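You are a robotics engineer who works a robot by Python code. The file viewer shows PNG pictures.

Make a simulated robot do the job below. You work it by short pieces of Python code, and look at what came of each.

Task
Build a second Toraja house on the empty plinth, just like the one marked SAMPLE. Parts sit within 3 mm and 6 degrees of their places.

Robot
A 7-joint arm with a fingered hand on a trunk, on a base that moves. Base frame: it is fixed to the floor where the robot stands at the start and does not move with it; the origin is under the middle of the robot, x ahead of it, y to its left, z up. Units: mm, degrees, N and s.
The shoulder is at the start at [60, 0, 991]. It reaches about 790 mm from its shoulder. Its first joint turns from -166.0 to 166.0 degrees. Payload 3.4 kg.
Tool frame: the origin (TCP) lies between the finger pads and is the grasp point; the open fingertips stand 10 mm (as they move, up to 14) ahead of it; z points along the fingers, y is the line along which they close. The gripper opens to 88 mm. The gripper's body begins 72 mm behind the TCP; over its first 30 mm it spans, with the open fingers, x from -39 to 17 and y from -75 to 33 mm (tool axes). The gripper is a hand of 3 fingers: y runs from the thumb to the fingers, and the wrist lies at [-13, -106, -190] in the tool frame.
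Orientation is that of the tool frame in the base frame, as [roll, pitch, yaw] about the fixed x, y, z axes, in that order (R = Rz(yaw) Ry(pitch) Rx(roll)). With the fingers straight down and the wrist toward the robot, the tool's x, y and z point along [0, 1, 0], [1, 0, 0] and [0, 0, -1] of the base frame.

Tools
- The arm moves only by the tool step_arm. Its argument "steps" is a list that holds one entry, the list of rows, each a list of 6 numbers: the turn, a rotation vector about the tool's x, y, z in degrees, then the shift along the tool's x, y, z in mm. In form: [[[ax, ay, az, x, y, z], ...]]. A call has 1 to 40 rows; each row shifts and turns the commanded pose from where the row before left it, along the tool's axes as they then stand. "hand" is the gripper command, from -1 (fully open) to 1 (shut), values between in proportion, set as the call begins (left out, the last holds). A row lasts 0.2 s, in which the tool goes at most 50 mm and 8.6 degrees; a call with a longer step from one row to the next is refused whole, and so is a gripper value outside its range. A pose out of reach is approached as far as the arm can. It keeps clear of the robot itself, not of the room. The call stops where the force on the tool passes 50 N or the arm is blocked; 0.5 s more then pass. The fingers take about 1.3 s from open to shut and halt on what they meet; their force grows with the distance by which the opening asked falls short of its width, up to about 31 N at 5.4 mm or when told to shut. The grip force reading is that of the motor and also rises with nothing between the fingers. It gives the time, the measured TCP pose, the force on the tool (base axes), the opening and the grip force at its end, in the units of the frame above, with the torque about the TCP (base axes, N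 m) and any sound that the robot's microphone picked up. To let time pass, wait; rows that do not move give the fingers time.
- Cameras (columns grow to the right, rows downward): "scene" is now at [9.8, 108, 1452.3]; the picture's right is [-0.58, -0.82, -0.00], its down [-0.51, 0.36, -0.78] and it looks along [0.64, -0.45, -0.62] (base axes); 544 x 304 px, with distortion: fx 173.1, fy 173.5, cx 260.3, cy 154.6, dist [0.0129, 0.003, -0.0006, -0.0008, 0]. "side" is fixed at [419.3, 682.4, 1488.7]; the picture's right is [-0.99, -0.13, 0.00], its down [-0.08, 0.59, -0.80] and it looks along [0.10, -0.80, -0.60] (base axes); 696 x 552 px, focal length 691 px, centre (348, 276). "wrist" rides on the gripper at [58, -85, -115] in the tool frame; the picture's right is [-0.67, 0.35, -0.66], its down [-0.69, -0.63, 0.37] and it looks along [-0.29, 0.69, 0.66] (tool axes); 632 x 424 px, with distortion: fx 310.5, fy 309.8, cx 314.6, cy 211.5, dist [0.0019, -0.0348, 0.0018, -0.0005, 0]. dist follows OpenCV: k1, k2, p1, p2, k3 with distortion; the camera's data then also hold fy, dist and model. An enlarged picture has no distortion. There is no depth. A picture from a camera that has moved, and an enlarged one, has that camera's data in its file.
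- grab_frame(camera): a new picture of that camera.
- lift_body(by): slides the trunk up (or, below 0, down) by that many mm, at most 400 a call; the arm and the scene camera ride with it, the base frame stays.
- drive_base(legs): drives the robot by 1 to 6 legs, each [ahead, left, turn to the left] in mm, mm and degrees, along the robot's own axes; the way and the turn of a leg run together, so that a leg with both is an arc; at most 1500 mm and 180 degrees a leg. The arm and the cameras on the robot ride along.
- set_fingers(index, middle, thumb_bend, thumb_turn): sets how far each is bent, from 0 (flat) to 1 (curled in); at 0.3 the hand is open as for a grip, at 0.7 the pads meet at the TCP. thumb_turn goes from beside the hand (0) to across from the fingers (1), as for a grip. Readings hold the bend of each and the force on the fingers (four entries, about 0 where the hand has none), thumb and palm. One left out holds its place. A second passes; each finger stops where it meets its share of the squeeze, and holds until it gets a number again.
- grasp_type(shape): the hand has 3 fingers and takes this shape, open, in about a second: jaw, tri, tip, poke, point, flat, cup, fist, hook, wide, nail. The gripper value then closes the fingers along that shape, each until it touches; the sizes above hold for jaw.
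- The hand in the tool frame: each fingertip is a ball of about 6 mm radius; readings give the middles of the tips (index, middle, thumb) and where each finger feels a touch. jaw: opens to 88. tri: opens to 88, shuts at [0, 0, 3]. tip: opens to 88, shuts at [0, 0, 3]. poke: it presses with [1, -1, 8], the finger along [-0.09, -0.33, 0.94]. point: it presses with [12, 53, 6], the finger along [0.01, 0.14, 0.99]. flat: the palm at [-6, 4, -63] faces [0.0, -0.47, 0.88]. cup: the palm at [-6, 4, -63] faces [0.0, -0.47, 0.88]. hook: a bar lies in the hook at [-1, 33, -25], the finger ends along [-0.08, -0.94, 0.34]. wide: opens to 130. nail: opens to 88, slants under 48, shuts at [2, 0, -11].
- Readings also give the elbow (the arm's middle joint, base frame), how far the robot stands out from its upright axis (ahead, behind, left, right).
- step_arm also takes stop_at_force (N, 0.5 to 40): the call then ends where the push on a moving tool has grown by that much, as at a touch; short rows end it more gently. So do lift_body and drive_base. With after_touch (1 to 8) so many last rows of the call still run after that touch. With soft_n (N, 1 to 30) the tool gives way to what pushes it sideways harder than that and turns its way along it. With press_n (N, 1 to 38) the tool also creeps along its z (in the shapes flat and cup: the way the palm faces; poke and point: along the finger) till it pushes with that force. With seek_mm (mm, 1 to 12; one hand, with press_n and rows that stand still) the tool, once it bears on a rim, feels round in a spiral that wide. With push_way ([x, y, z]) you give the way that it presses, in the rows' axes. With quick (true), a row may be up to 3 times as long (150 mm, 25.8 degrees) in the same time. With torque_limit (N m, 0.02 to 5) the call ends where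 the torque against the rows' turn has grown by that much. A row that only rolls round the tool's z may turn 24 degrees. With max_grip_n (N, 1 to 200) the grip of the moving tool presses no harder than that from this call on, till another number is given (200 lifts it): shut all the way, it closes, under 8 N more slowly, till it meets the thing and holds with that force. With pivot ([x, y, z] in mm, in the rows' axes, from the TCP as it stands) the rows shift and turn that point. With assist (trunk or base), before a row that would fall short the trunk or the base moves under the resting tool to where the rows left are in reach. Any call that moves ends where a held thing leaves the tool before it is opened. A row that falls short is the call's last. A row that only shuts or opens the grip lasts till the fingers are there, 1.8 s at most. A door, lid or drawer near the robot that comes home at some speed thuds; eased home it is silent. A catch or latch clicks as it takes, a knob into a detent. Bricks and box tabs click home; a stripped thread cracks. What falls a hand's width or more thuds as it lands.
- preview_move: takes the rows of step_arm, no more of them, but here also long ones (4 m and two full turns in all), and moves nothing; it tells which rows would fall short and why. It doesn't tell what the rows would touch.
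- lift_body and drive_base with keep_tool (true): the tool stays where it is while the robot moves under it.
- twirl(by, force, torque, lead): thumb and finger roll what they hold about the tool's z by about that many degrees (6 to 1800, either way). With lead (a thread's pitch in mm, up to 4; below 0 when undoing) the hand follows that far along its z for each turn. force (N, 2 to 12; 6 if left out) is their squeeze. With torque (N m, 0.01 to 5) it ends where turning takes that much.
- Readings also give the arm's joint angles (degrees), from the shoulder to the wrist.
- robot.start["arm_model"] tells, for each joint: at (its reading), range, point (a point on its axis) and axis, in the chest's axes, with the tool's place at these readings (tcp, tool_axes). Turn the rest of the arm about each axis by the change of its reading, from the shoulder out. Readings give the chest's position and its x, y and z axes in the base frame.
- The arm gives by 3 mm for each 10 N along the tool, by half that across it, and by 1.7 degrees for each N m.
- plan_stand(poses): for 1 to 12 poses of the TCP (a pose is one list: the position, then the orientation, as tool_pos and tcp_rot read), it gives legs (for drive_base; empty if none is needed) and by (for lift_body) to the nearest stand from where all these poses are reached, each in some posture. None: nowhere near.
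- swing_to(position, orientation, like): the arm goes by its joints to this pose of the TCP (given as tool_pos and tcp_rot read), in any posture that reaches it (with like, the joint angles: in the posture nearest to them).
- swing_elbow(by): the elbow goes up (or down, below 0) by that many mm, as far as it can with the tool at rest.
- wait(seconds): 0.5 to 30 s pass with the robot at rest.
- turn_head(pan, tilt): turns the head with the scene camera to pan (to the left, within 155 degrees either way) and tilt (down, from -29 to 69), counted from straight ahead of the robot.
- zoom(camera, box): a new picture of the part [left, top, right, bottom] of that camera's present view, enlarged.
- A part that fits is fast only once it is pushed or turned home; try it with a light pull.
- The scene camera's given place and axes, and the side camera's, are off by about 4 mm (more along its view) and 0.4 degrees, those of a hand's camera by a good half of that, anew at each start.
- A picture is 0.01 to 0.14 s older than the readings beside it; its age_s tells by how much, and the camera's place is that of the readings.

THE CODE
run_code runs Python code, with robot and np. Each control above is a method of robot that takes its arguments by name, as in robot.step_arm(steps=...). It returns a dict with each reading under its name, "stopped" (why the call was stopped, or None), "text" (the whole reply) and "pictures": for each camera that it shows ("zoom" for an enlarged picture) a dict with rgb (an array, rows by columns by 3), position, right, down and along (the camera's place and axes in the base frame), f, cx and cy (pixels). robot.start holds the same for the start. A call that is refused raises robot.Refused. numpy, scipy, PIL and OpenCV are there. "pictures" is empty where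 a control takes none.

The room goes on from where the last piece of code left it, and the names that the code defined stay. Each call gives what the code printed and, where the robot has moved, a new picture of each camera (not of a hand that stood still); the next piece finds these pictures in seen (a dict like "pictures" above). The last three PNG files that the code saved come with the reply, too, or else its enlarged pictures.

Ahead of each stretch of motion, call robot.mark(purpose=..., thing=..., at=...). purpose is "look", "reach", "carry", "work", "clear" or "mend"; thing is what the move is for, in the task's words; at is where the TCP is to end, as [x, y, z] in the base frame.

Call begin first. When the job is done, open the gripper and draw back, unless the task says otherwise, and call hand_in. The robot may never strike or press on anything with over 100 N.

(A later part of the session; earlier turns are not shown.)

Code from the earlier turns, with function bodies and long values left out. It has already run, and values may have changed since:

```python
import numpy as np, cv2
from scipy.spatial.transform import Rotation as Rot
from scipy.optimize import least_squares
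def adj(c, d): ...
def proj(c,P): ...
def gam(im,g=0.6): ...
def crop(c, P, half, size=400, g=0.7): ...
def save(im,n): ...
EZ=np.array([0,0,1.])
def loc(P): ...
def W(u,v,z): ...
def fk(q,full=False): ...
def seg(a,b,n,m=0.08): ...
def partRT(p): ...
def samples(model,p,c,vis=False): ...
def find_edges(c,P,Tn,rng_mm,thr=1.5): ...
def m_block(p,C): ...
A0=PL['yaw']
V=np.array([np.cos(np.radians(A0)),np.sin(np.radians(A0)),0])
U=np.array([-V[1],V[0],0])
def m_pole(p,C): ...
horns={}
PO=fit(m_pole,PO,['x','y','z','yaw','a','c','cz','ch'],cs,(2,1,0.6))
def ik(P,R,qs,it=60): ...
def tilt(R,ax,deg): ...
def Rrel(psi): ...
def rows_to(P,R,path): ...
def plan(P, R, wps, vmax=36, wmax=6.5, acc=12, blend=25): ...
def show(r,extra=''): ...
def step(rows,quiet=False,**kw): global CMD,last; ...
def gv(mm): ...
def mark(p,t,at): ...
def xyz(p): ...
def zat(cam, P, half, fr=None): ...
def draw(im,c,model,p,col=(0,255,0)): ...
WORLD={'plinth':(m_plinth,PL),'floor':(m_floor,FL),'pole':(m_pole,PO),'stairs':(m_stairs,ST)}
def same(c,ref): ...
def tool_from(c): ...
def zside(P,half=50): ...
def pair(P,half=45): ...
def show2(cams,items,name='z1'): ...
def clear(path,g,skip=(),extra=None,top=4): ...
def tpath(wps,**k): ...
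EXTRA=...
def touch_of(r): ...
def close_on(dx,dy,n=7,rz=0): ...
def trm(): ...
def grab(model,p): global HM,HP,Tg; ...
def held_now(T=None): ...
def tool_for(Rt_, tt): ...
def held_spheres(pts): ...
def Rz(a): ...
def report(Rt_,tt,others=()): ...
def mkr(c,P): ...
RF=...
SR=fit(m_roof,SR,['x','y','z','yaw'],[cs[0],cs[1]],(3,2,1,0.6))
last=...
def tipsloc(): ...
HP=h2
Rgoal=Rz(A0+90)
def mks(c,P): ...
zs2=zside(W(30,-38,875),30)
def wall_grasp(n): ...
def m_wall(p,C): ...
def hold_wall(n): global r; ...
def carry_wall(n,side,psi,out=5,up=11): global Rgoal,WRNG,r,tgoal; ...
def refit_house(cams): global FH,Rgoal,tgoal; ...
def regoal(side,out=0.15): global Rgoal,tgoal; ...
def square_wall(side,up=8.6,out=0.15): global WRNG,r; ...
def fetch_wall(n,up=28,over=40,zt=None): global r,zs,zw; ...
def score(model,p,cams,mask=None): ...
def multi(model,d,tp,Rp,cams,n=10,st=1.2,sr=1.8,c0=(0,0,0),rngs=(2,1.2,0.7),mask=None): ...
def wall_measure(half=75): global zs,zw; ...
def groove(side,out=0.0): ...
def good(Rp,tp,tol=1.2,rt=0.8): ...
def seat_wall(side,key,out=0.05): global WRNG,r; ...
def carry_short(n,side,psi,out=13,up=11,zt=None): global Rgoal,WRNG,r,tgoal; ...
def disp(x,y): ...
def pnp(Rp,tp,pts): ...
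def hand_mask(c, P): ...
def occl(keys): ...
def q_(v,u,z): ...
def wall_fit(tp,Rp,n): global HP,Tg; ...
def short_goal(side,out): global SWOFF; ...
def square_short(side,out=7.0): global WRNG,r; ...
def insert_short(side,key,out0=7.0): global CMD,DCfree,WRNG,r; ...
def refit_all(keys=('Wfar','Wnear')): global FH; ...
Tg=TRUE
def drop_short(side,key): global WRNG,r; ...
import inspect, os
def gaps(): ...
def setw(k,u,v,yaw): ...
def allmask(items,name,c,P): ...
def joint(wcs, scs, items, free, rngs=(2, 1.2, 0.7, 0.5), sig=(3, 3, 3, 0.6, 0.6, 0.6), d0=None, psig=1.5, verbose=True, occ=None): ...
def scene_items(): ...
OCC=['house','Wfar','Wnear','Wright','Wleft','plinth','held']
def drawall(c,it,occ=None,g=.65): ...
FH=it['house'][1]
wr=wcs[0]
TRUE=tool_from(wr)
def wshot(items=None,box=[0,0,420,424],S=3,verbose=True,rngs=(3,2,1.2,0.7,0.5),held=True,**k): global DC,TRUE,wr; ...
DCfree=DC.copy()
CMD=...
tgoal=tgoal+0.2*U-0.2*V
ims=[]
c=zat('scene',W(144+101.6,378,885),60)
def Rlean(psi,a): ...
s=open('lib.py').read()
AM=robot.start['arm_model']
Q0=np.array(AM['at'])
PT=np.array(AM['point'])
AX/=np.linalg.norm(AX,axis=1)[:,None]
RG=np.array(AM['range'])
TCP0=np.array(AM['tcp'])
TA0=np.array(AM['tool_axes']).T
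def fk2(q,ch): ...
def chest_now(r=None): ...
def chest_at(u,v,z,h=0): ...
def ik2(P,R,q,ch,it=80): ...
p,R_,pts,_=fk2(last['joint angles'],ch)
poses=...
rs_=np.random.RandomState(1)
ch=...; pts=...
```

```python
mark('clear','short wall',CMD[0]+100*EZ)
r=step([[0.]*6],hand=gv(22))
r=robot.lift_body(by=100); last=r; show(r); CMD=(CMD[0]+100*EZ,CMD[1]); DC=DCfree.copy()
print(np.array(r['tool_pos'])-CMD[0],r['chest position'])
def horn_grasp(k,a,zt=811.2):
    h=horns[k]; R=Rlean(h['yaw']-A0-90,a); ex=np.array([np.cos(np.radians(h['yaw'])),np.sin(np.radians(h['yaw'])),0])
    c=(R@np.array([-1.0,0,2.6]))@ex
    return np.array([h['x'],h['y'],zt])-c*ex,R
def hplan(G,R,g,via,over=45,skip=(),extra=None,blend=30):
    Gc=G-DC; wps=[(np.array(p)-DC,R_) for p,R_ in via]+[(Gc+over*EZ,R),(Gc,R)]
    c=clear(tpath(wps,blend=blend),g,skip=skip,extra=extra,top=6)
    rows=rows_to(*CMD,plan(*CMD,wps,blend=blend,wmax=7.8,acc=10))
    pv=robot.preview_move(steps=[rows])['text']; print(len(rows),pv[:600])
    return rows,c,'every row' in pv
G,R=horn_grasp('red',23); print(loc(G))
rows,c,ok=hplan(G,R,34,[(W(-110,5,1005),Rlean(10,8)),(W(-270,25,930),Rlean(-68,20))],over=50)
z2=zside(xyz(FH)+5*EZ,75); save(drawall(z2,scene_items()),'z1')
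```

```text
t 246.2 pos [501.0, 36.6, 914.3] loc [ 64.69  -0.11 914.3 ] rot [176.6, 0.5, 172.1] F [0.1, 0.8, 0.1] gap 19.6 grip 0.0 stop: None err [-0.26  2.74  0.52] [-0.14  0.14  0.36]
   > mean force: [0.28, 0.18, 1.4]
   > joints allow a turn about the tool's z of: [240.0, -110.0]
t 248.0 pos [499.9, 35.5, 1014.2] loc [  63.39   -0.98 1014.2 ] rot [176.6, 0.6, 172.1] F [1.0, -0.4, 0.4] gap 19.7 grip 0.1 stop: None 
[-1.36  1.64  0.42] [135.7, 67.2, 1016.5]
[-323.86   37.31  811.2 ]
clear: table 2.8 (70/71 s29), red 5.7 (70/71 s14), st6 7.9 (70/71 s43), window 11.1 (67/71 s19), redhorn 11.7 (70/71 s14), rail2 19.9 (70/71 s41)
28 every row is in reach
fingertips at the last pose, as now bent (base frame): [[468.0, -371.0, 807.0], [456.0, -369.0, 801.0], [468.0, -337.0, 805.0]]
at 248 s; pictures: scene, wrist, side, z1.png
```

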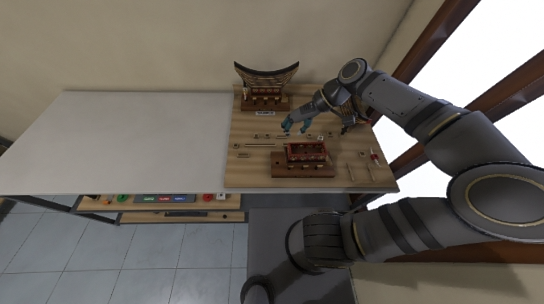

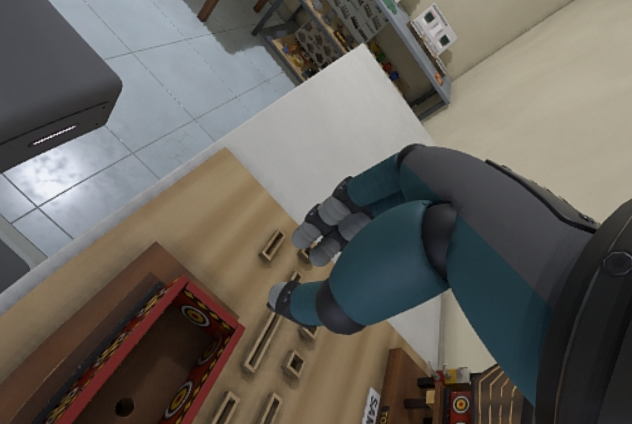

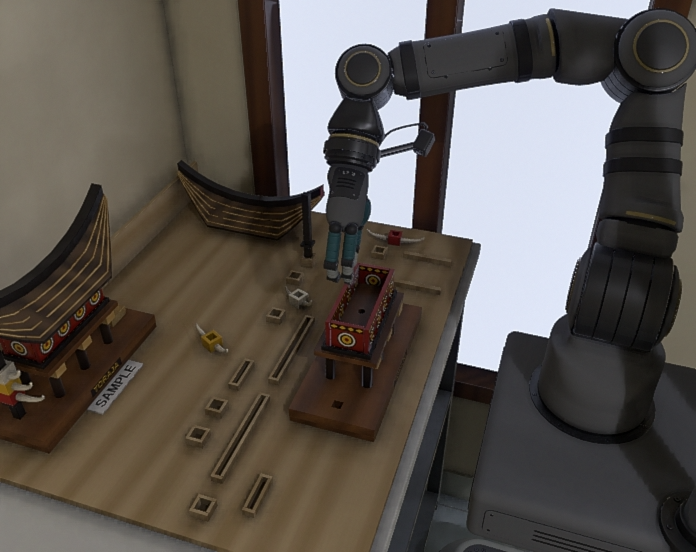

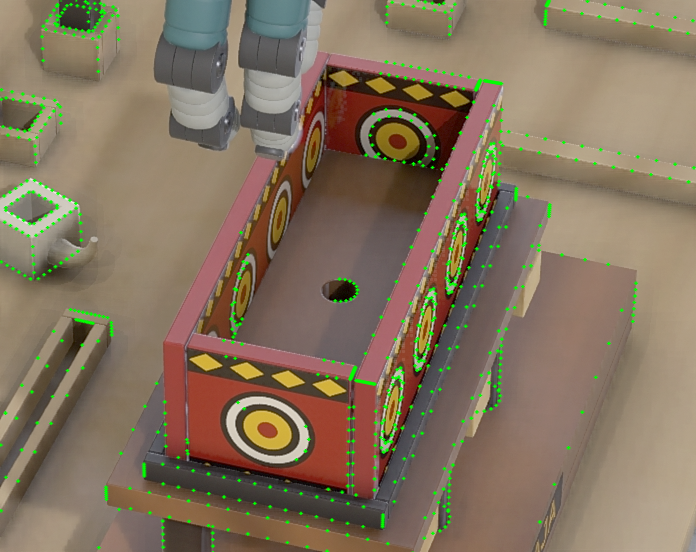

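```python
G,R=horn_grasp('red',23)
rows,c,ok=hplan(G+5*EZ,R,34,[(W(-110,5,1005),Rlean(10,8)),(W(-270,25,930),Rlean(-68,20))],over=45)
if ok and c>3:
    mark('reach','red horn',G-DC); r=step(rows,hand=gv(34)); print(r['joint angles'],loc(np.array(r['elbow'])),r['fingertips'])
    wshot(rngs=(5,3,2,1.2,0.7,0.5)); print('G-TRUE',loc(G)-loc(TRUE[0]),tipsloc())
    zs,zw=pair(xyz(horns['red'])-8*EZ,45); show2([zs,zw],[(m_block,horns['red']),trm()] if False else [(m_block,horns['red'])]); save(drawall(wr,scene_items()),'z2')
```

```text
clear: red 5.7 (70/71 s29), table 7.8 (70/71 s29), st6 9.7 (70/71 s44), window 11.1 (68/71 s19), redhorn 11.7 (70/71 s14), rail2 22.5 (70/71 s42)
28 every row is in reach
fingertips at the last pose, as now bent (base frame): [[468.0, -371.0, 812.0], [456.0, -369.0, 806.0], [468.0, -336.0, 810.0]]
t 254.0 pos [466.6, -353.5, 812.5] loc [-324.63   42.24  812.5 ] rot [-179.9, -23.2, -7.4] F [0.5, -0.3, -0.2] gap 32.4 grip 0.0 stop: None err [ 3.28  2.06 -0.28] [ 0.07 -0.21  0.25]
   > joints allow a turn about the tool's z of: [10.0, -170.0]
[-3.8, 45.9, -54.4, 117.8, 124.1, 18.4, -53.2] [   8.3  -103.19 1181.8 ] [[5.2, 23.3, 3.1], [-9.6, 23.4, 4.2], [-0.3, -23.6, 3.7]]
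joint n 137 score 122 med 0.043 cam [-2.31 -0.27 -0.24 -0.02  0.08 -0.09] sd [0.44 0.31 0.1  0.12 0.15 0.09]
true loc [-322.95   39.12  815.87] -reading [-2.74  2.25  3.37] -cmd [0.55 4.32 3.09] rot-cmd [ 0.06 -0.09  0.25] score 122
G-TRUE [-0.91 -1.81 -4.67] [array([-345.79,   46.69,  815.03]), array([-346.78,   33.54,  808.22]), array([-299.33,   38.69,  812.38])]
at 254 s; pictures: scene, wrist, side, z1.png, z2.png
```

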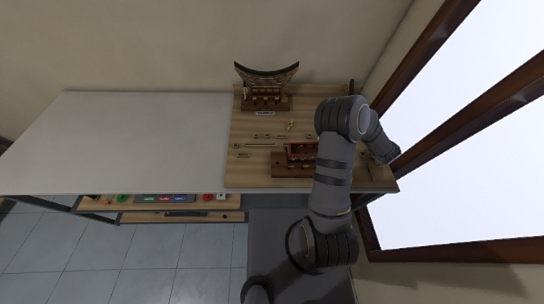

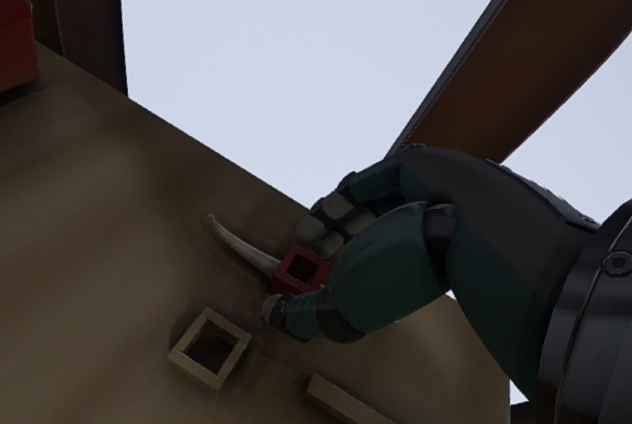

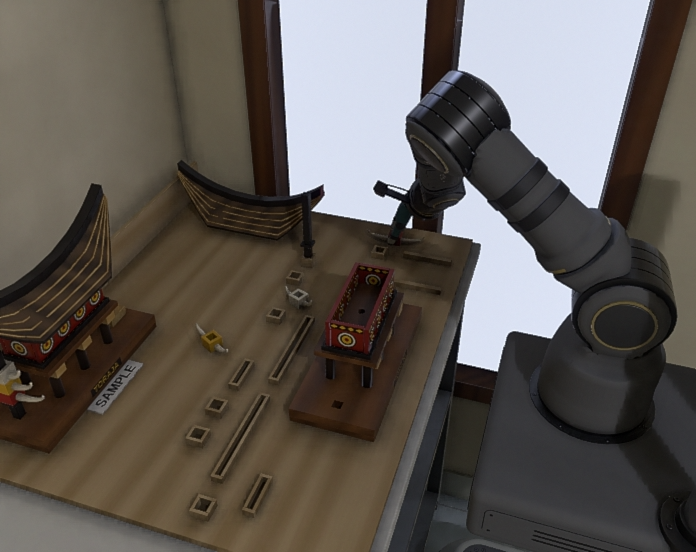

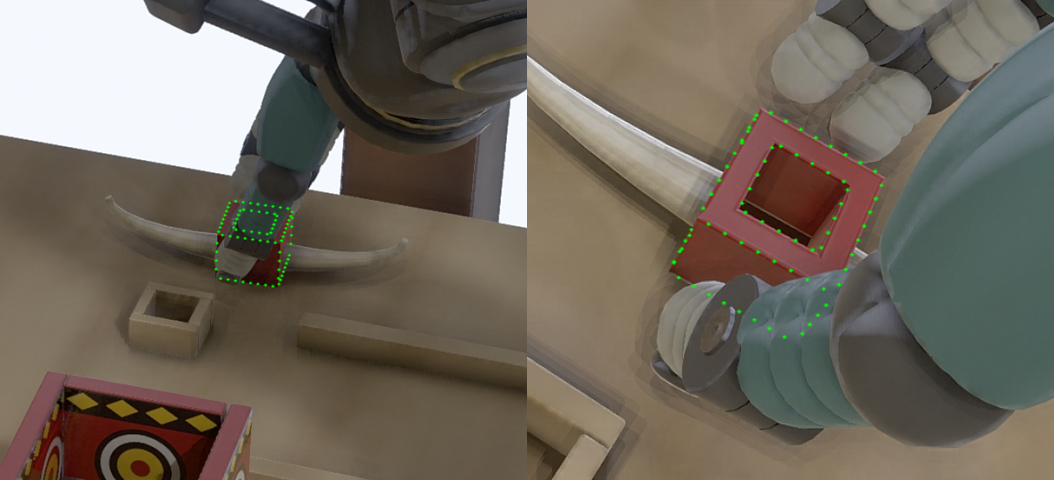

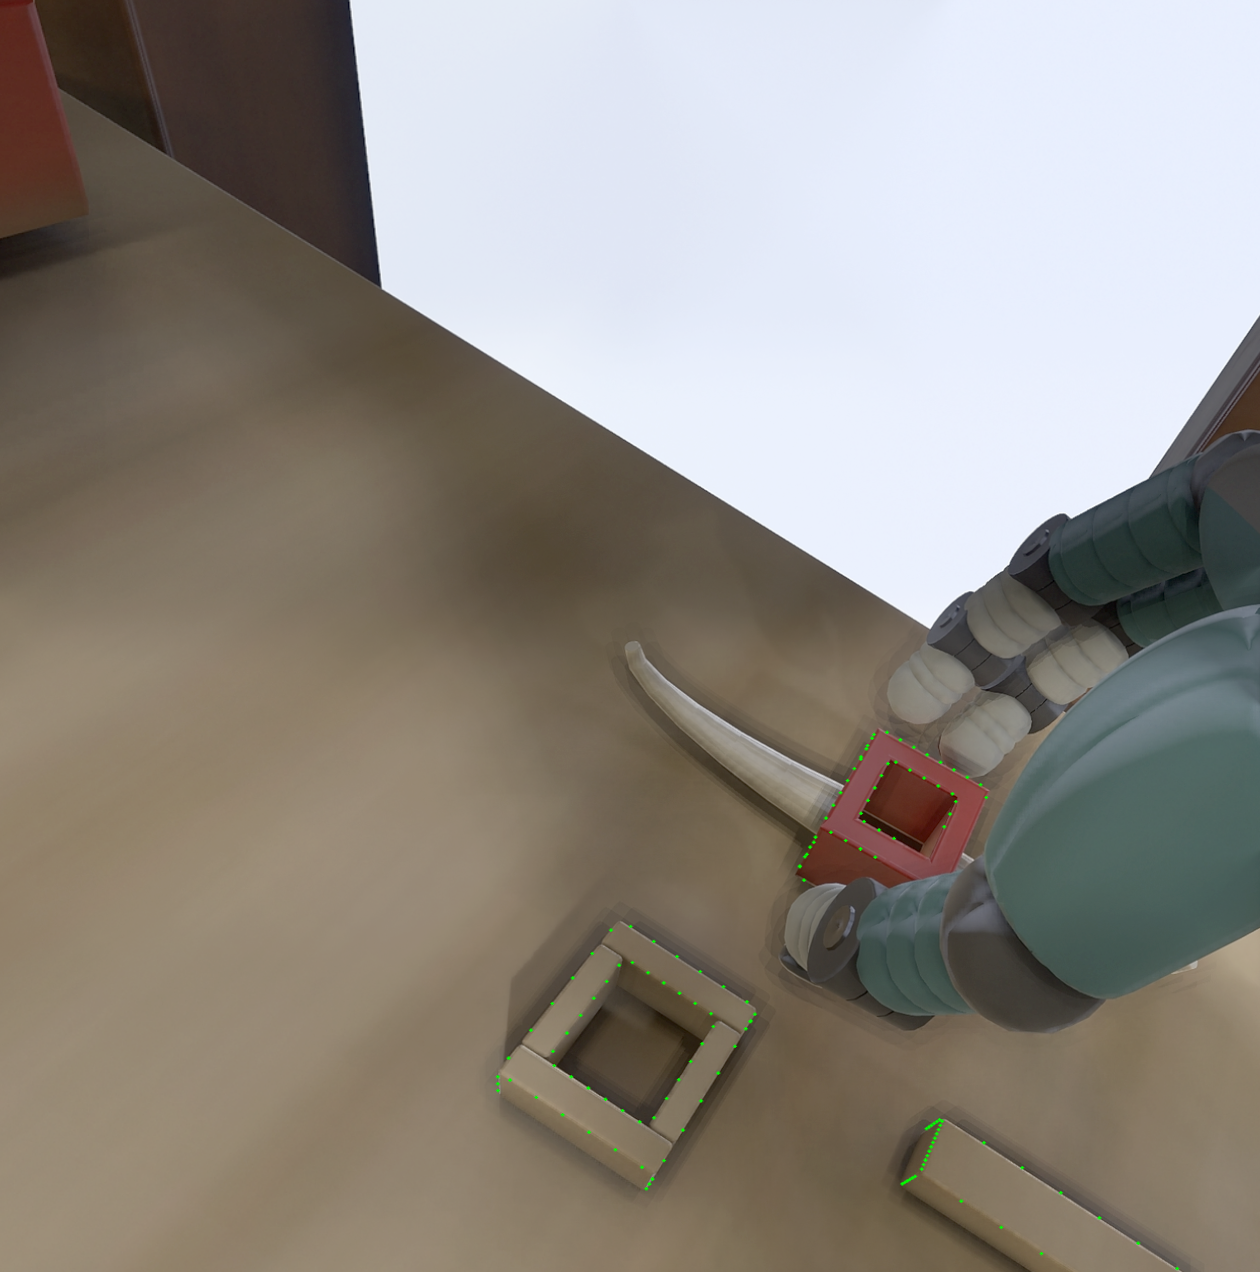

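```python
def hold_horn(k,G,n=7):
    global r,TRUE
    d=G-TRUE[0]
    if np.linalg.norm(d)>0.8:
        r=step(rows_to(*CMD,[(CMD[0]+d*np.array([1,1,0.6]),CMD[1]),(CMD[0]+d,CMD[1])] if d[2]<-2.5 else [(CMD[0]+d,CMD[1])]),quiet=True); print(r['force'])
    r=close_on(0,0,n); tc=touch_of(r)
    wshot(verbose=False,rngs=(1.5,1,0.6)) if False else None
    TRUE=(CMD[0]+DC,TRUE[1])
    if not(tc and tc[2] is not None and tc[0] is not None and tc[1] is not None) or abs(r['finger_gap']-20)>3: return False
    WORLD.pop(k); grab(m_block,dict(horns[k],l=22.0,w=22.0,h=17.8,sq=12.7,n=10)); return True
HL={'red':52,'yellow':41,'white':29}
def horn_spheres(k): return held_spheres([(x,0,z,4) for x,z in [(s*HL[k]*f,zz) for s in(-1,1) for f,zz in((1,-1),(.8,-7),(.6,-9),(.4,-9))]]+[(i*7,j*7,-13.8,4.5) for i in(-1,1) for j in(-1,1)])
def pole_goal(up):
    Rp_,tp_=partRT(PO); Rh_=held_now()[0]
    Rg=min([Rp_,Rp_@Rz(180)],key=lambda R_:np.linalg.norm(R_-Rh_)); return Rg,tp_+Rp_[:,2]*(17.8+up)
def carry_horn(k,via,up=5):
    global r,Rgoal,tgoal
    Rgoal,tgoal=pole_goal(0); Pn,Rn=tool_for(Rgoal,tgoal+up*EZ); P=CMD[0]
    wps=[(P+28*EZ,CMD[1])]+[(np.array(p)-DC,None) for p in via]+[(Pn+14*EZ,Rn),(Pn,Rn)]
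    c=clear(tpath(wps,blend=18),22,skip=('table',),extra=horn_spheres(k),top=5)
    rows=rows_to(*CMD,plan(*CMD,wps,blend=18,wmax=7.5,acc=9)); pv=robot.preview_move(steps=[rows])['text'].split('\n')[0]; print(len(rows),pv)
    if c<2 or 'every row' not in pv: print('NOT RUN'); return False
    mark('carry',k+' horn',Pn); r=step(rows,max_grip_n=11); print(r['fingertips'],r['joint angles']); return True
def horn_measure(n=10,st=0.8,sr=2.0,fitpole=True):
    global HP,Tg,zs,zw,PO,wr,TRUE,DC,zs2
    wshot(verbose=True); Rp,tp=held_now(); zs,zw=pair(tp-22*EZ,45); zs2=zside(xyz(PO)-85*EZ,60)
    it=scene_items(); it['held']=(m_block,dict(HP,x=0,y=0,z=0,rx=0,ry=0,yaw=0,R0=Rp,t0=tp))
    if fitpole:
        it['pole']=(m_pole,dict(PO,rx=PO.get('rx',0),ry=PO.get('ry',0))); h=it.pop('held')
        it['blk']=(lambda p,C:([seg((0,0,0),(0,0,-1),2)],m_block(p,C)[1]),h[1])
        o=joint([wr,zw],[zs,zs2],it,{'pole':['x','y','z','rx','ry','yaw']},rngs=(1.5,1,0.6,0.5),occ=OCC+['blk'])
        wr,zw=o[0]; PO=o[1]['pole'][1]; WORLD['pole']=(m_pole,PO); T0=TRUE; TRUE=tool_from(wr); DC=TRUE[0]-CMD[0]; Rp,tp=held_now()
        print('pole top',loc(xyz(PO)),'rx ry yaw',PO['rx'],PO['ry'],PO['yaw']-A0)
    d={a:b for a,b in HP.items() if a not in('R0','t0')}
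    HP=multi(m_block,d,tp,Rp,[zs,zw],n,st=st,sr=sr,c0=(0,0,-5),rngs=(1.5,1,0.6),mask=hand_mask); Tg=TRUE
    return horn_report()
def horn_report():
    global Rgoal,tgoal
    Rgoal,tgoal=pole_goal(0); Rp,tp=report(Rgoal,tgoal,[(m_pole,PO)])
    b=tp-17.8*Rp[:,2]-xyz(PO); print('cube bottom - pole top: u %.2f v %.2f z %.2f'%(b@U,b@V,b[2])); return Rp,tp
G,R=horn_grasp('red',23,811.5)
if hold_horn('red',G) and carry_horn('red',[W(-312,45,890),W(-268,85,955),W(-225,140,972)]): horn_measure()
else: zs,zw=pair(xyz(horns['red'])-8*EZ,45); show2([zs,zw],[])
```

```text
[0.4, 0.3, -0.4]
t 256.2 pos [463.1, -354.1, 807.6] loc [-325.9    38.93  807.6 ] rot [-179.9, -23.2, -7.4] F [0.2, -0.8, 0.2] gap 17.4 grip 7.2 stop: None err [ 1.73  2.   -0.81] [ 0.07 -0.21  0.25]
   > mean force: [0.2, -0.07, 0.19]
   > touch: [[4.7, 10.2, 3.3], [-8.7, 10.7, 4.2], [-0.1, -11.9, 2.2]]
   > joints allow a turn about the tool's z of: [10.0, -170.0]
[[4.8, 13.8, 3.3], [-10.2, 14.3, 4.1], [1.4, -16.5, 3.2]] [3.9, 2.7, 0.0, 0.1, 6.6, 0.0]
clear: pole 4.6 (34/35 s76), window 14.1 (0/35 s19), st6 16.1 (0/35 s44), rail2 26.2 (0/35 s42), roof 48.4 (15/35 s69)
12 every row is in reach
t 259.3 pos [606.7, -267.0, 952.1] loc [-212.46  162.78  952.1 ] rot [-180.0, -23.0, -11.3] F [-0.2, -0.5, -0.7] gap 16.7 grip 10.9 stop: None err [2.6  2.48 0.6 ] [ 0.   -0.    0.15]
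   > touch: [[4.9, 10.7, 2.6], [-8.8, 10.6, 3.3], [0.0, -12.5, 2.0]]
   > joints allow a turn about the tool's z of: [100.0, -30.0]
[[4.8, 13.8, 3.3], [-10.3, 12.2, 2.7], [0.1, -16.0, 2.7]] [-40.1, 57.1, -85.8, 101.5, 52.7, 38.0, 43.2]
joint n 229 score 159 med 0.112 cam [ 1.47 -1.64  0.66 -0.38 -0.27 -0.17] sd [0.2  0.29 0.11 0.06 0.04 0.02]
true loc [-212.07  160.    954.96] -reading [-2.65  0.93  2.86] -cmd [-0.06  3.41  3.45] rot-cmd [ 0.47 -0.02  0.31] score 159
joint n 571 score 371 med 0.135 cam [ 0.24  1.63 -0.73  0.34  0.03  0.15] sd [0.24 0.55 0.18 0.11 0.05 0.03]
    pole {'x': -0.55, 'y': -1.15, 'z': -0.43, 'rx': 0.59, 'ry': -0.07, 'yaw': 0.94}
pole top [-212.3   160.19  933.5 ] rx ry yaw 0.5855732925043478 -0.07123075316751944 0.7378635377805303
scores [68, 67, 63, 63, 62, 61, 50, 50, 49, 48]
x=0.21(0.03) y=0.47(0.11) z=-0.33(0.07) rx=0.37(0.42) ry=-1.60(0.24) yaw=-3.53(0.28) | n 95 med 0.09 in 0.80
part-target: u 2.75 v -0.41 z 5.36 | rot about u -1.26 v 1.36 z -3.56 | fingers [6.7, 4.8, 0.0, 0.0, 11.4, 0.0]
cube bottom - pole top: u 3.16 v 0.01 z 5.37
at 259 s; pictures: scene, wrist, side, z1.png
```

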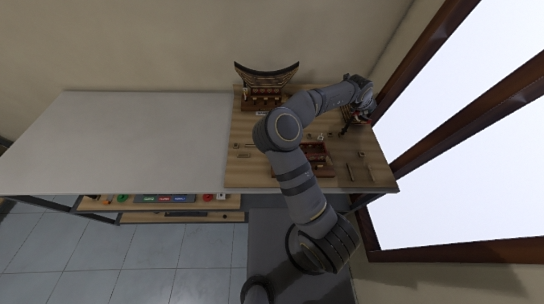

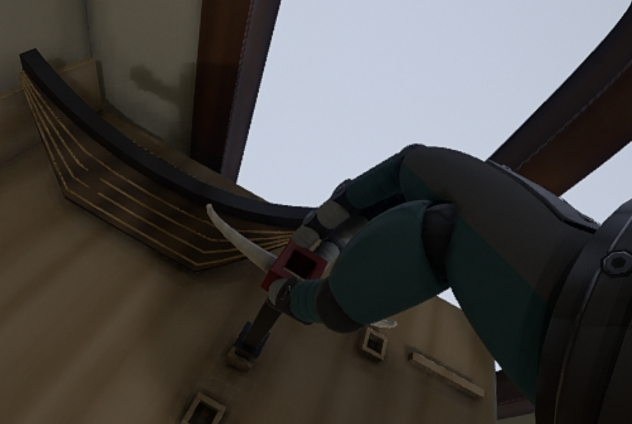

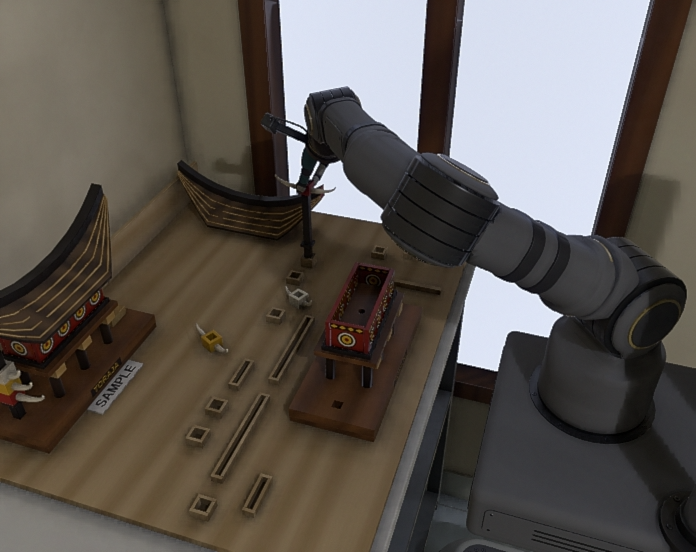

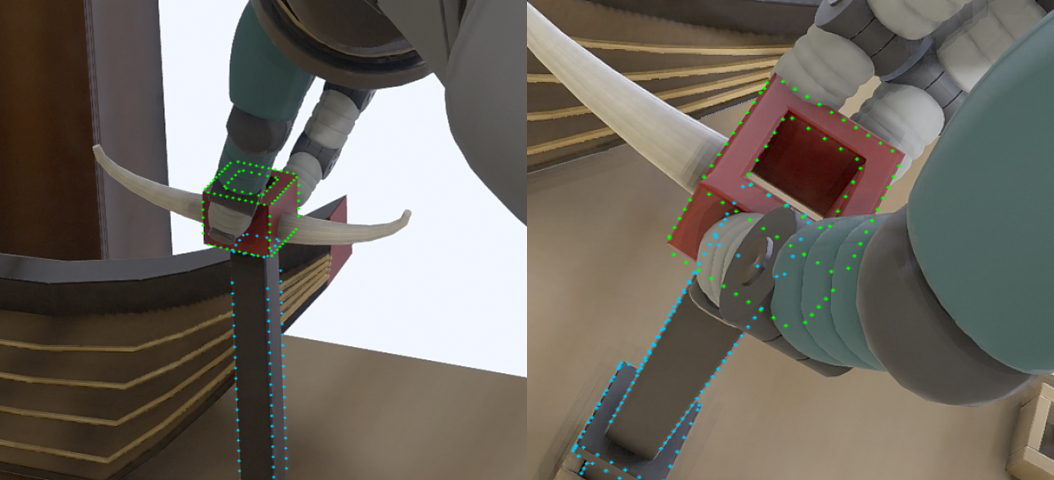

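```python
def big(c,P,half,items,size=760,g=.5):
    c2=crop(c,P,half,size,g); im=c2['rgb'].copy()
    for (m,p),col in zip(items,[(0,255,0),(0,200,255),(255,0,255)]*9): draw(im,c2,m,p,col)
    return c2,im
Rp,tp=partRT(HP)
b1,i1=big(zs,tp-14*EZ,26,[]); b2,i2=big(zw,tp-14*EZ,26,[])
save(np.hstack([i1,i2]),'z1')
save(drawall(wr,scene_items(),g=.5)[400:],'z2')
```

```text
at 259 s; pictures: z1.png, z2.png
```

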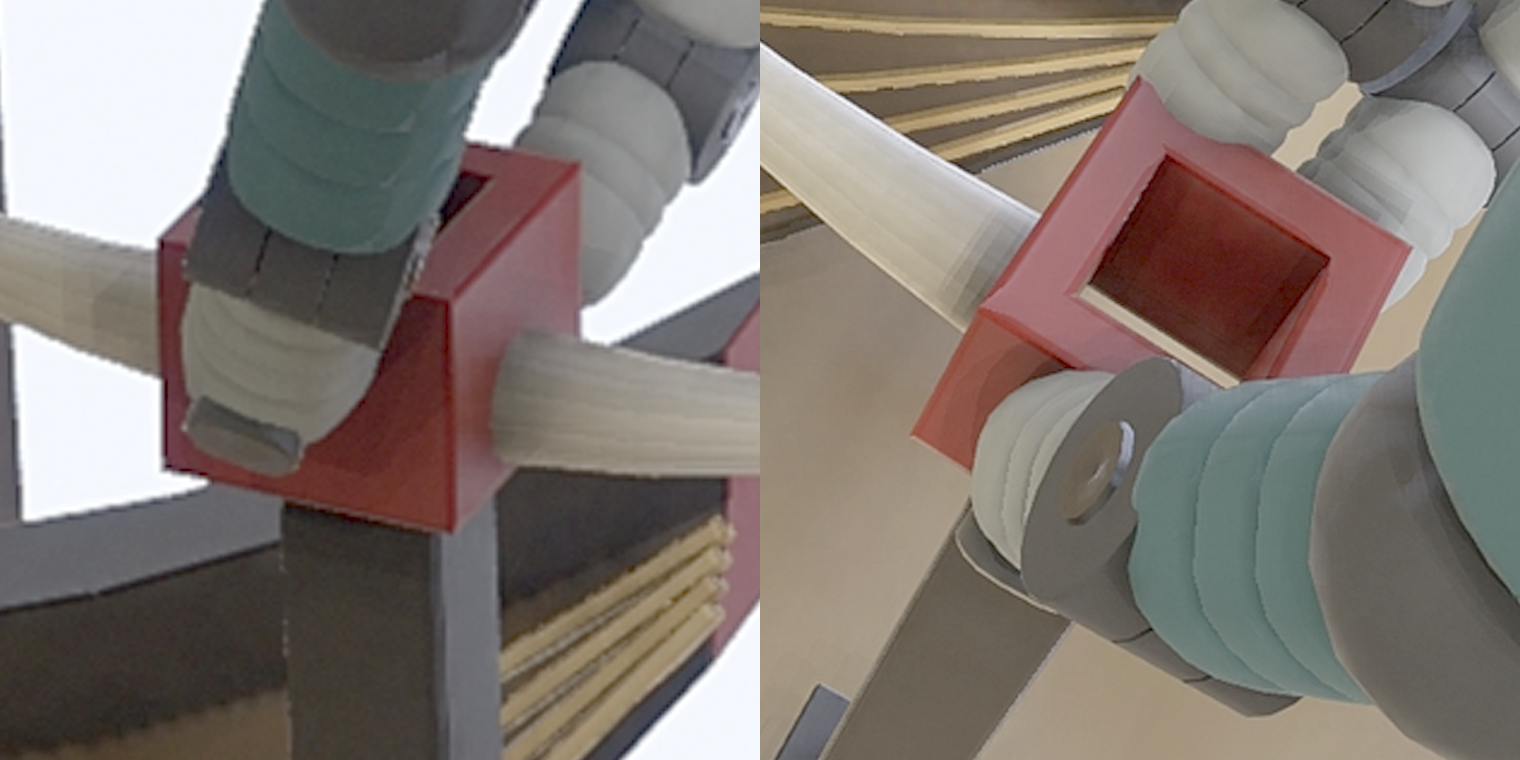

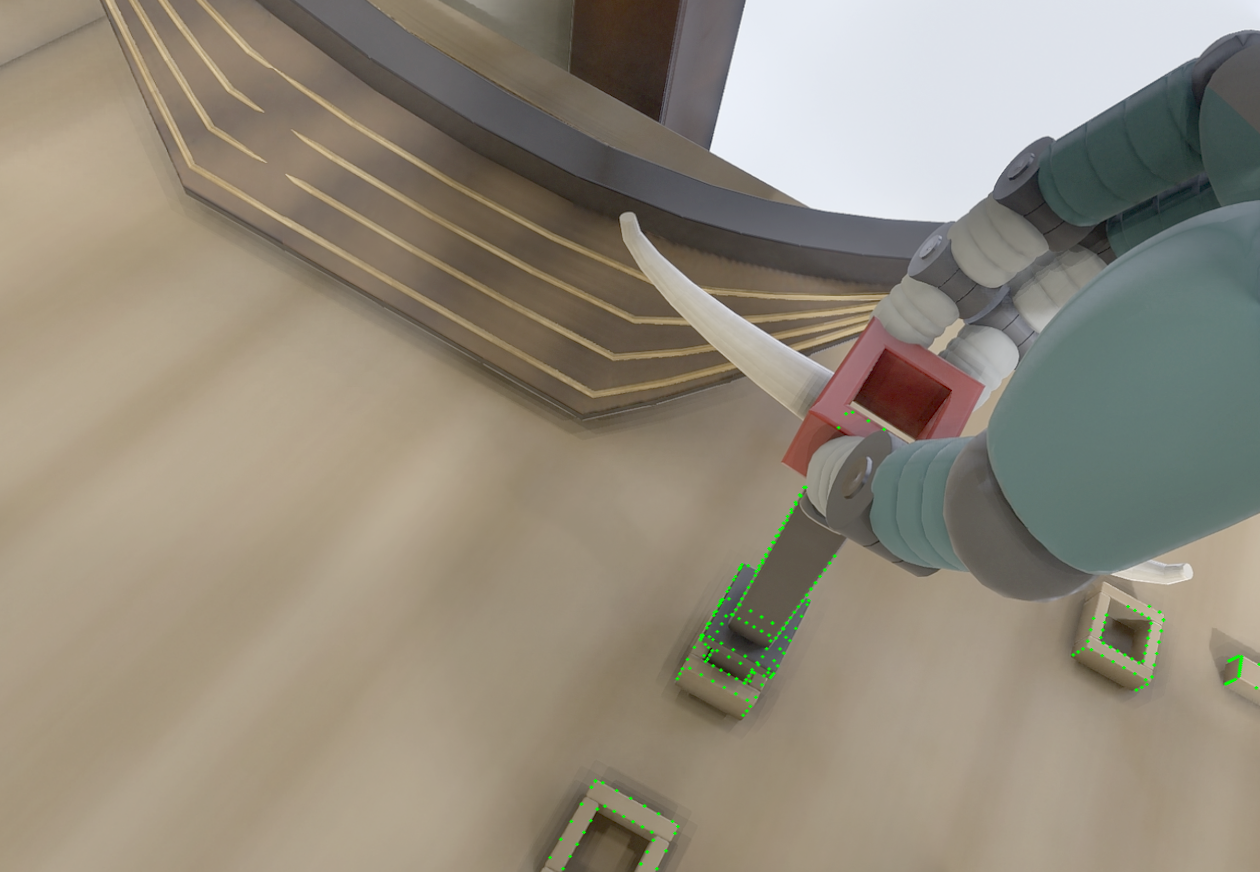

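```python
PO=dict(PO,x=604.75,y=-265.19,z=933.93,yaw=-11.45,rx=0,ry=0); WORLD['pole']=(m_pole,PO)
def pnp2(Rp,tp,obs):
    def rs(x):
        R_=Rot.from_rotvec(np.radians(x[3:])).as_matrix()@Rp
        return np.concatenate([proj(c,tp+x[:3]+R_@np.array(q,float))-np.array(uv,float) for c,q,uv in obs]+[x*0.02])
    s=least_squares(rs,np.zeros(6)); print('pnp',s.x,'res',s.fun[:-6].round(0))
    return Rot.from_rotvec(np.radians(s.x[3:])).as_matrix()@Rp,tp+s.x[:3]
print(Rp[:,0]@V)
h=6.35
obs=[(b1,(11,11,0),(161,242)),(b1,(-11,11,0),(448,300)),(b1,(11,11,-17.8),(164,468)),(b1,(-11,11,-17.8),(455,533)),(b1,(-11,-11,0),(580,163)),(b1,(-h,-h,0),(494,178))]
obs+=[(b2,q,(x-760,y)) for q,(x,y) in [((11,-11,0),(1140,76)),((-11,-11,0),(1412,247)),((11,11,0),(982,307)),((11,11,-17.8),(910,437)),((h,-h,0),(1165,150)),((-h,-h,0),(1331,257)),((h,h,0),(1073,294))]]
R2,t2=pnp2(Rp,tp,obs)
HP=dict(HP,x=0,y=0,z=0,rx=0,ry=0,yaw=0,R0=R2,t0=t2); Tg=TRUE; horn_report()
print('in tool',TRUE[1].T@(t2-TRUE[0]),np.degrees(Rot.from_matrix((Rlean(-90,23).T@Rz(A0))@(TRUE[1].T@R2).T).as_rotvec()))
_,i1=big(zs,t2-14*EZ,26,[(m_block,HP),(m_pole,PO)]); _,i2=big(zw,t2-14*EZ,26,[(m_block,HP),(m_pole,PO)]); save(np.hstack([i1,i2]),'z1')
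```

```text
0.998514203943408
pnp [ 0.   -0.69 -0.28 -0.49  1.   -0.99] res [-3. -5.  6.  0.  1.  1.  3. -0.  9. -4.  5. -2. -3. -2. -1.  1. -8. -1. -4. -3. -1.  7. -5.  3.  1. -1.]
part-target: u 0.66 v -0.61 z 4.65 | rot about u -0.51 v 1.22 z -3.61 | fingers [6.7, 4.8, 0.0, 0.0, 11.4, 0.0]
cube bottom - pole top: u 1.03 v -0.44 z 4.66
in tool [ 0.98 -0.89 -1.06] [ 0.54 -0.39 -4.01]
at 259 s; pictures: z1.png
```

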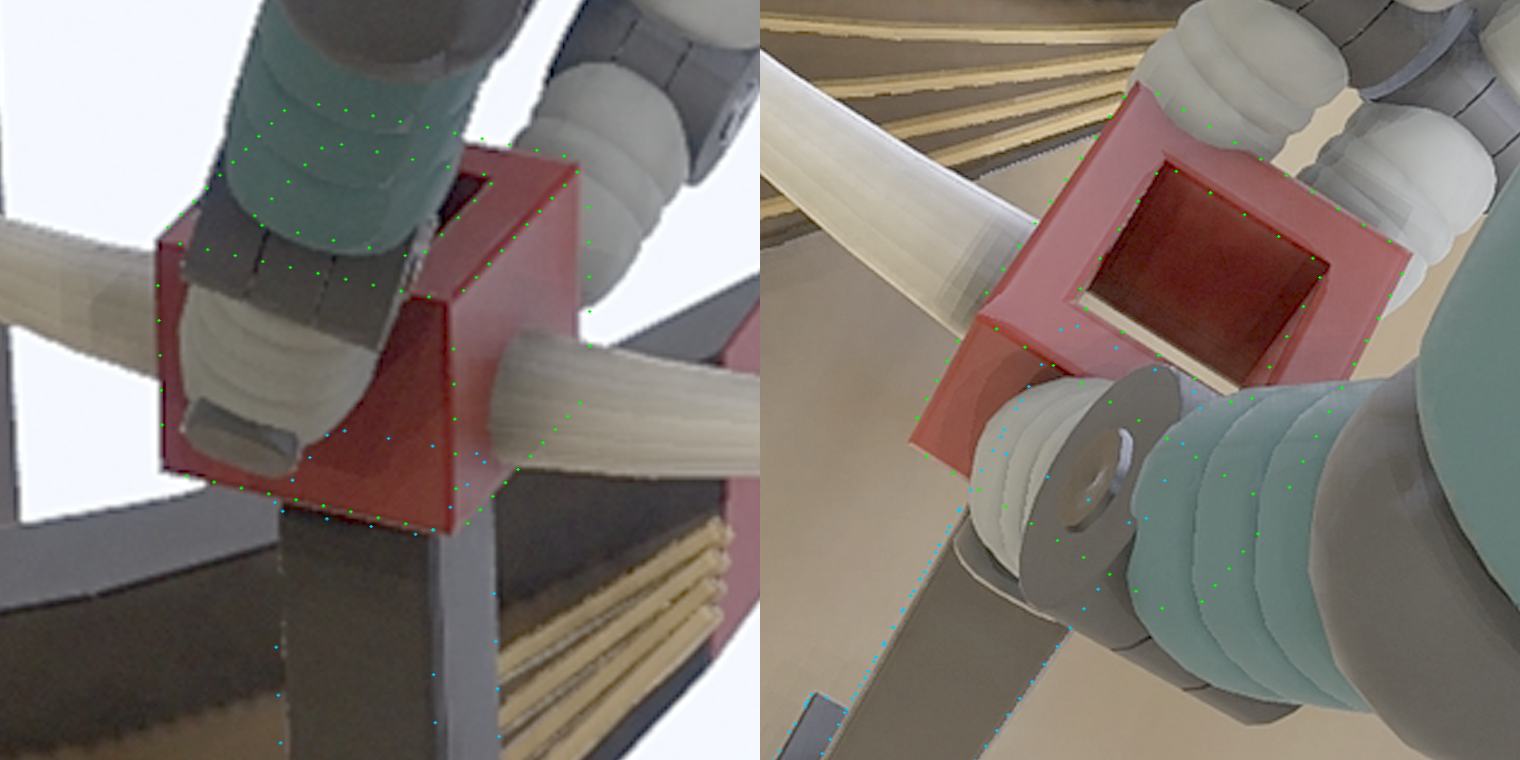

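```python
wshot(rngs=(2,1.2,0.7,0.5)); zw=same(zw,wr)
sc=zat('scene',xyz(PO)-30*EZ,40); print(sc['f'],loc(np.array(sc['position'])),sc['rgb'].shape)
_,i1=big(sc,xyz(PO)-30*EZ,70,[],g=.5); _,i2=big(sc,xyz(PO)-30*EZ,70,[(m_block,HP),(m_pole,PO),WORLD['stpole']],g=.5); save(np.hstack([i1,i2]),'z1')
```

```text
joint n 240 score 170 med 0.125 cam [-0.89  0.57  0.17  0.07 -0.   -0.12] sd [0.11 0.15 0.1  0.03 0.02 0.02]
true loc [-210.9   159.96  954.35] -reading [-2.46  2.08  2.25] -cmd [0.14 4.57 2.84] rot-cmd [-0.05  0.06  0.26] score 170
1048.9 [ 181.92 -354.48 1452.1 ] (307, 544, 3)
at 259 s; pictures: z1.png
```

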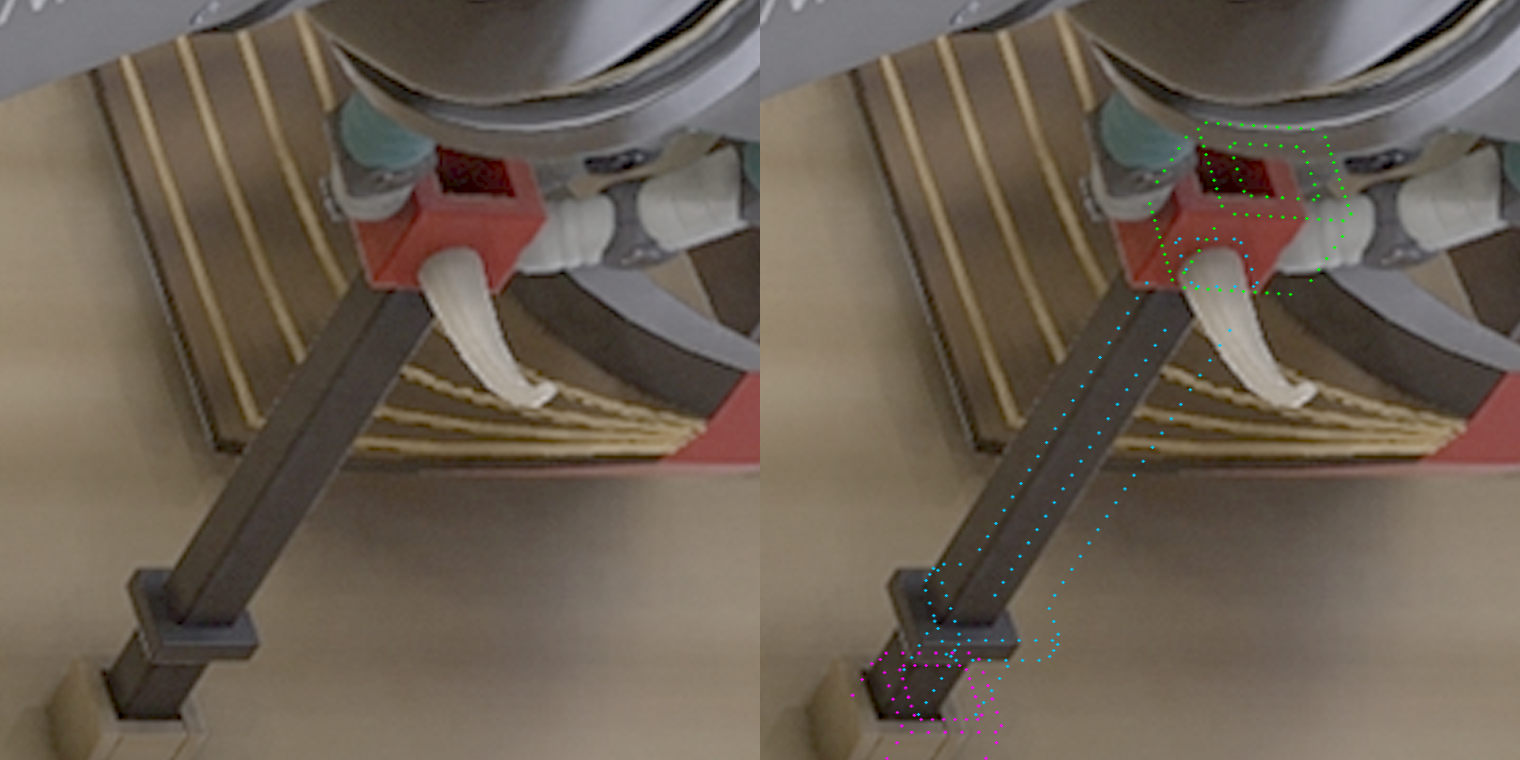

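```python
def joint3(groups,items,free,rngs=(1.5,1,0.6,0.5),psig=1.5,occ=(),verbose=True,only=None,nohand=()):
    # groups: list of (list of pictures sharing a pose, sigma of that pose)
    items={k:(m,dict(p)) for k,(m,p) in items.items()}; sl={}; n=6*len(groups); G=[list(g[0]) for g in groups]
    for k,f in free.items(): sl[k]=n; n+=len(f)
    tot=np.zeros(n); pr=np.r_[np.concatenate([g[1] for g in groups]),np.full(n-6*len(groups),psig)]
    for rg in rngs:
        Js=[];rs=[];tag=[]; oc={k:items[k] for k in occ if k in items}
        for gi,cs_ in enumerate(G):
          for c in cs_:
            cd=[adj(c,np.eye(6)[k]*0.01) for k in range(6)]
            for name,(m,p) in items.items():
                P,Tn,v=samples(m,p,c,True)
                if ((P-c['position'])@c['along']).min()<20: continue
                ppm0=c['f']/np.linalg.norm(P[0]-c['position'])
                e,nv,ok,ppm=find_edges(c,P,Tn,rg*max(1,2.5/ppm0)); ok&=v
                if ok.sum()<3: continue
                ok&=allmask(oc,name,c,P)
                if ok.sum()<3: continue
                w=1/max(ppm,2)/0.12; f=lambda c,P:((proj(c,P)-e)*nv).sum(1)[ok]*w
                r0=f(c,P); J=np.zeros((len(r0),n))
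                for k in range(6): J[:,6*gi+k]=(f(cd[k],P)-r0)/0.01
                for k,key in enumerate(free.get(name,[])):
                    q=dict(p); q[key]=q.get(key,0)+0.01; P2=samples(m,q,c)
                    if len(P2)==len(P): J[:,sl[name]+k]=(f(c,P2)-r0)/0.01
                Js.append(J); rs.append(r0); tag+=[(gi,name)]*len(r0)
        J=np.vstack(Js); r_=np.concatenate(rs); x=np.zeros(n); fs=max(1.3,rg*1.5)
        for _ in range(15):
            w=1/(1+((r_+J@x)/fs)**2); H=J.T@(J*w[:,None])+np.diag(1/pr**2); x=-np.linalg.solve(H,J.T@(w*r_)+tot/pr**2)
        tot+=x; G=[[adj(c,x[6*gi:6*gi+6]) for c in cs_] for gi,cs_ in enumerate(G)]
        for name,f in free.items():
            for k,key in enumerate(f): items[name][1][key]=float(items[name][1].get(key,0)+x[sl[name]+k])
    e=(r_+J@x)*.12; sc_=np.exp(-0.5*(e/0.2)**2).sum()
    if verbose:
        sd=np.sqrt(np.diag(np.linalg.inv(H))); print('joint3 n',len(e),'score %.0f med %.3f'%(sc_,np.median(abs(e))),'cams',tot[:6*len(G)].reshape(-1,6).round(2).tolist())
        for name,f in free.items(): print('   ',name,' '.join('%s=%.2f(%.2f)'%(k,items[name][1][k],s) for k,s in zip(f,sd[sl[name]:])),[ (gi,sum(t==(gi,name) for t in tag)) for gi in range(len(G))])
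    return G,items,sc_
SC0=robot.grab_frame(camera='scene')['pictures']['scene']
scm=zat('scene',xyz(PO)-60*EZ,60)
it=scene_items()
# register the head camera: rotation first, coarse
best=None
for dz in (-0.6,-0.45,-0.3,0.3,0.45,0.6):
    for ax in (3,4,5):
        d=np.zeros(6); d[ax]=dz; c=adj(scm,d); s=sum(score(m,p,c_) for c_ in [[c]] for k,(m,p) in it.items() if k in('pole','stpole','white'))
        if best is None or s>best[0]: best=(s,d)
print(best)
scw=zat('scene',W(-50,60,830),200)
o=joint3([([adj(scm,best[1]),adj(scw,best[1])],(4,4,4,.5,.5,.5))],it,{},rngs=(2,1.5,1,0.6),occ=OCC)
scm=o[0][0][0]; SCN=scm
_,i2=big(scm,xyz(PO)-50*EZ,85,[(m_block,HP),(m_pole,PO),WORLD['stpole']],g=.5); save(i2,'z1')
```

```text
(np.float64(128.48285597805483), array([0.  , 0.  , 0.  , 0.  , 0.45, 0.  ]))
joint3 n 1945 score 1078 med 0.185 cams [[5.17, -0.23, 4.55, -0.0, -0.16, -0.08]]
at 259 s; pictures: z1.png
```

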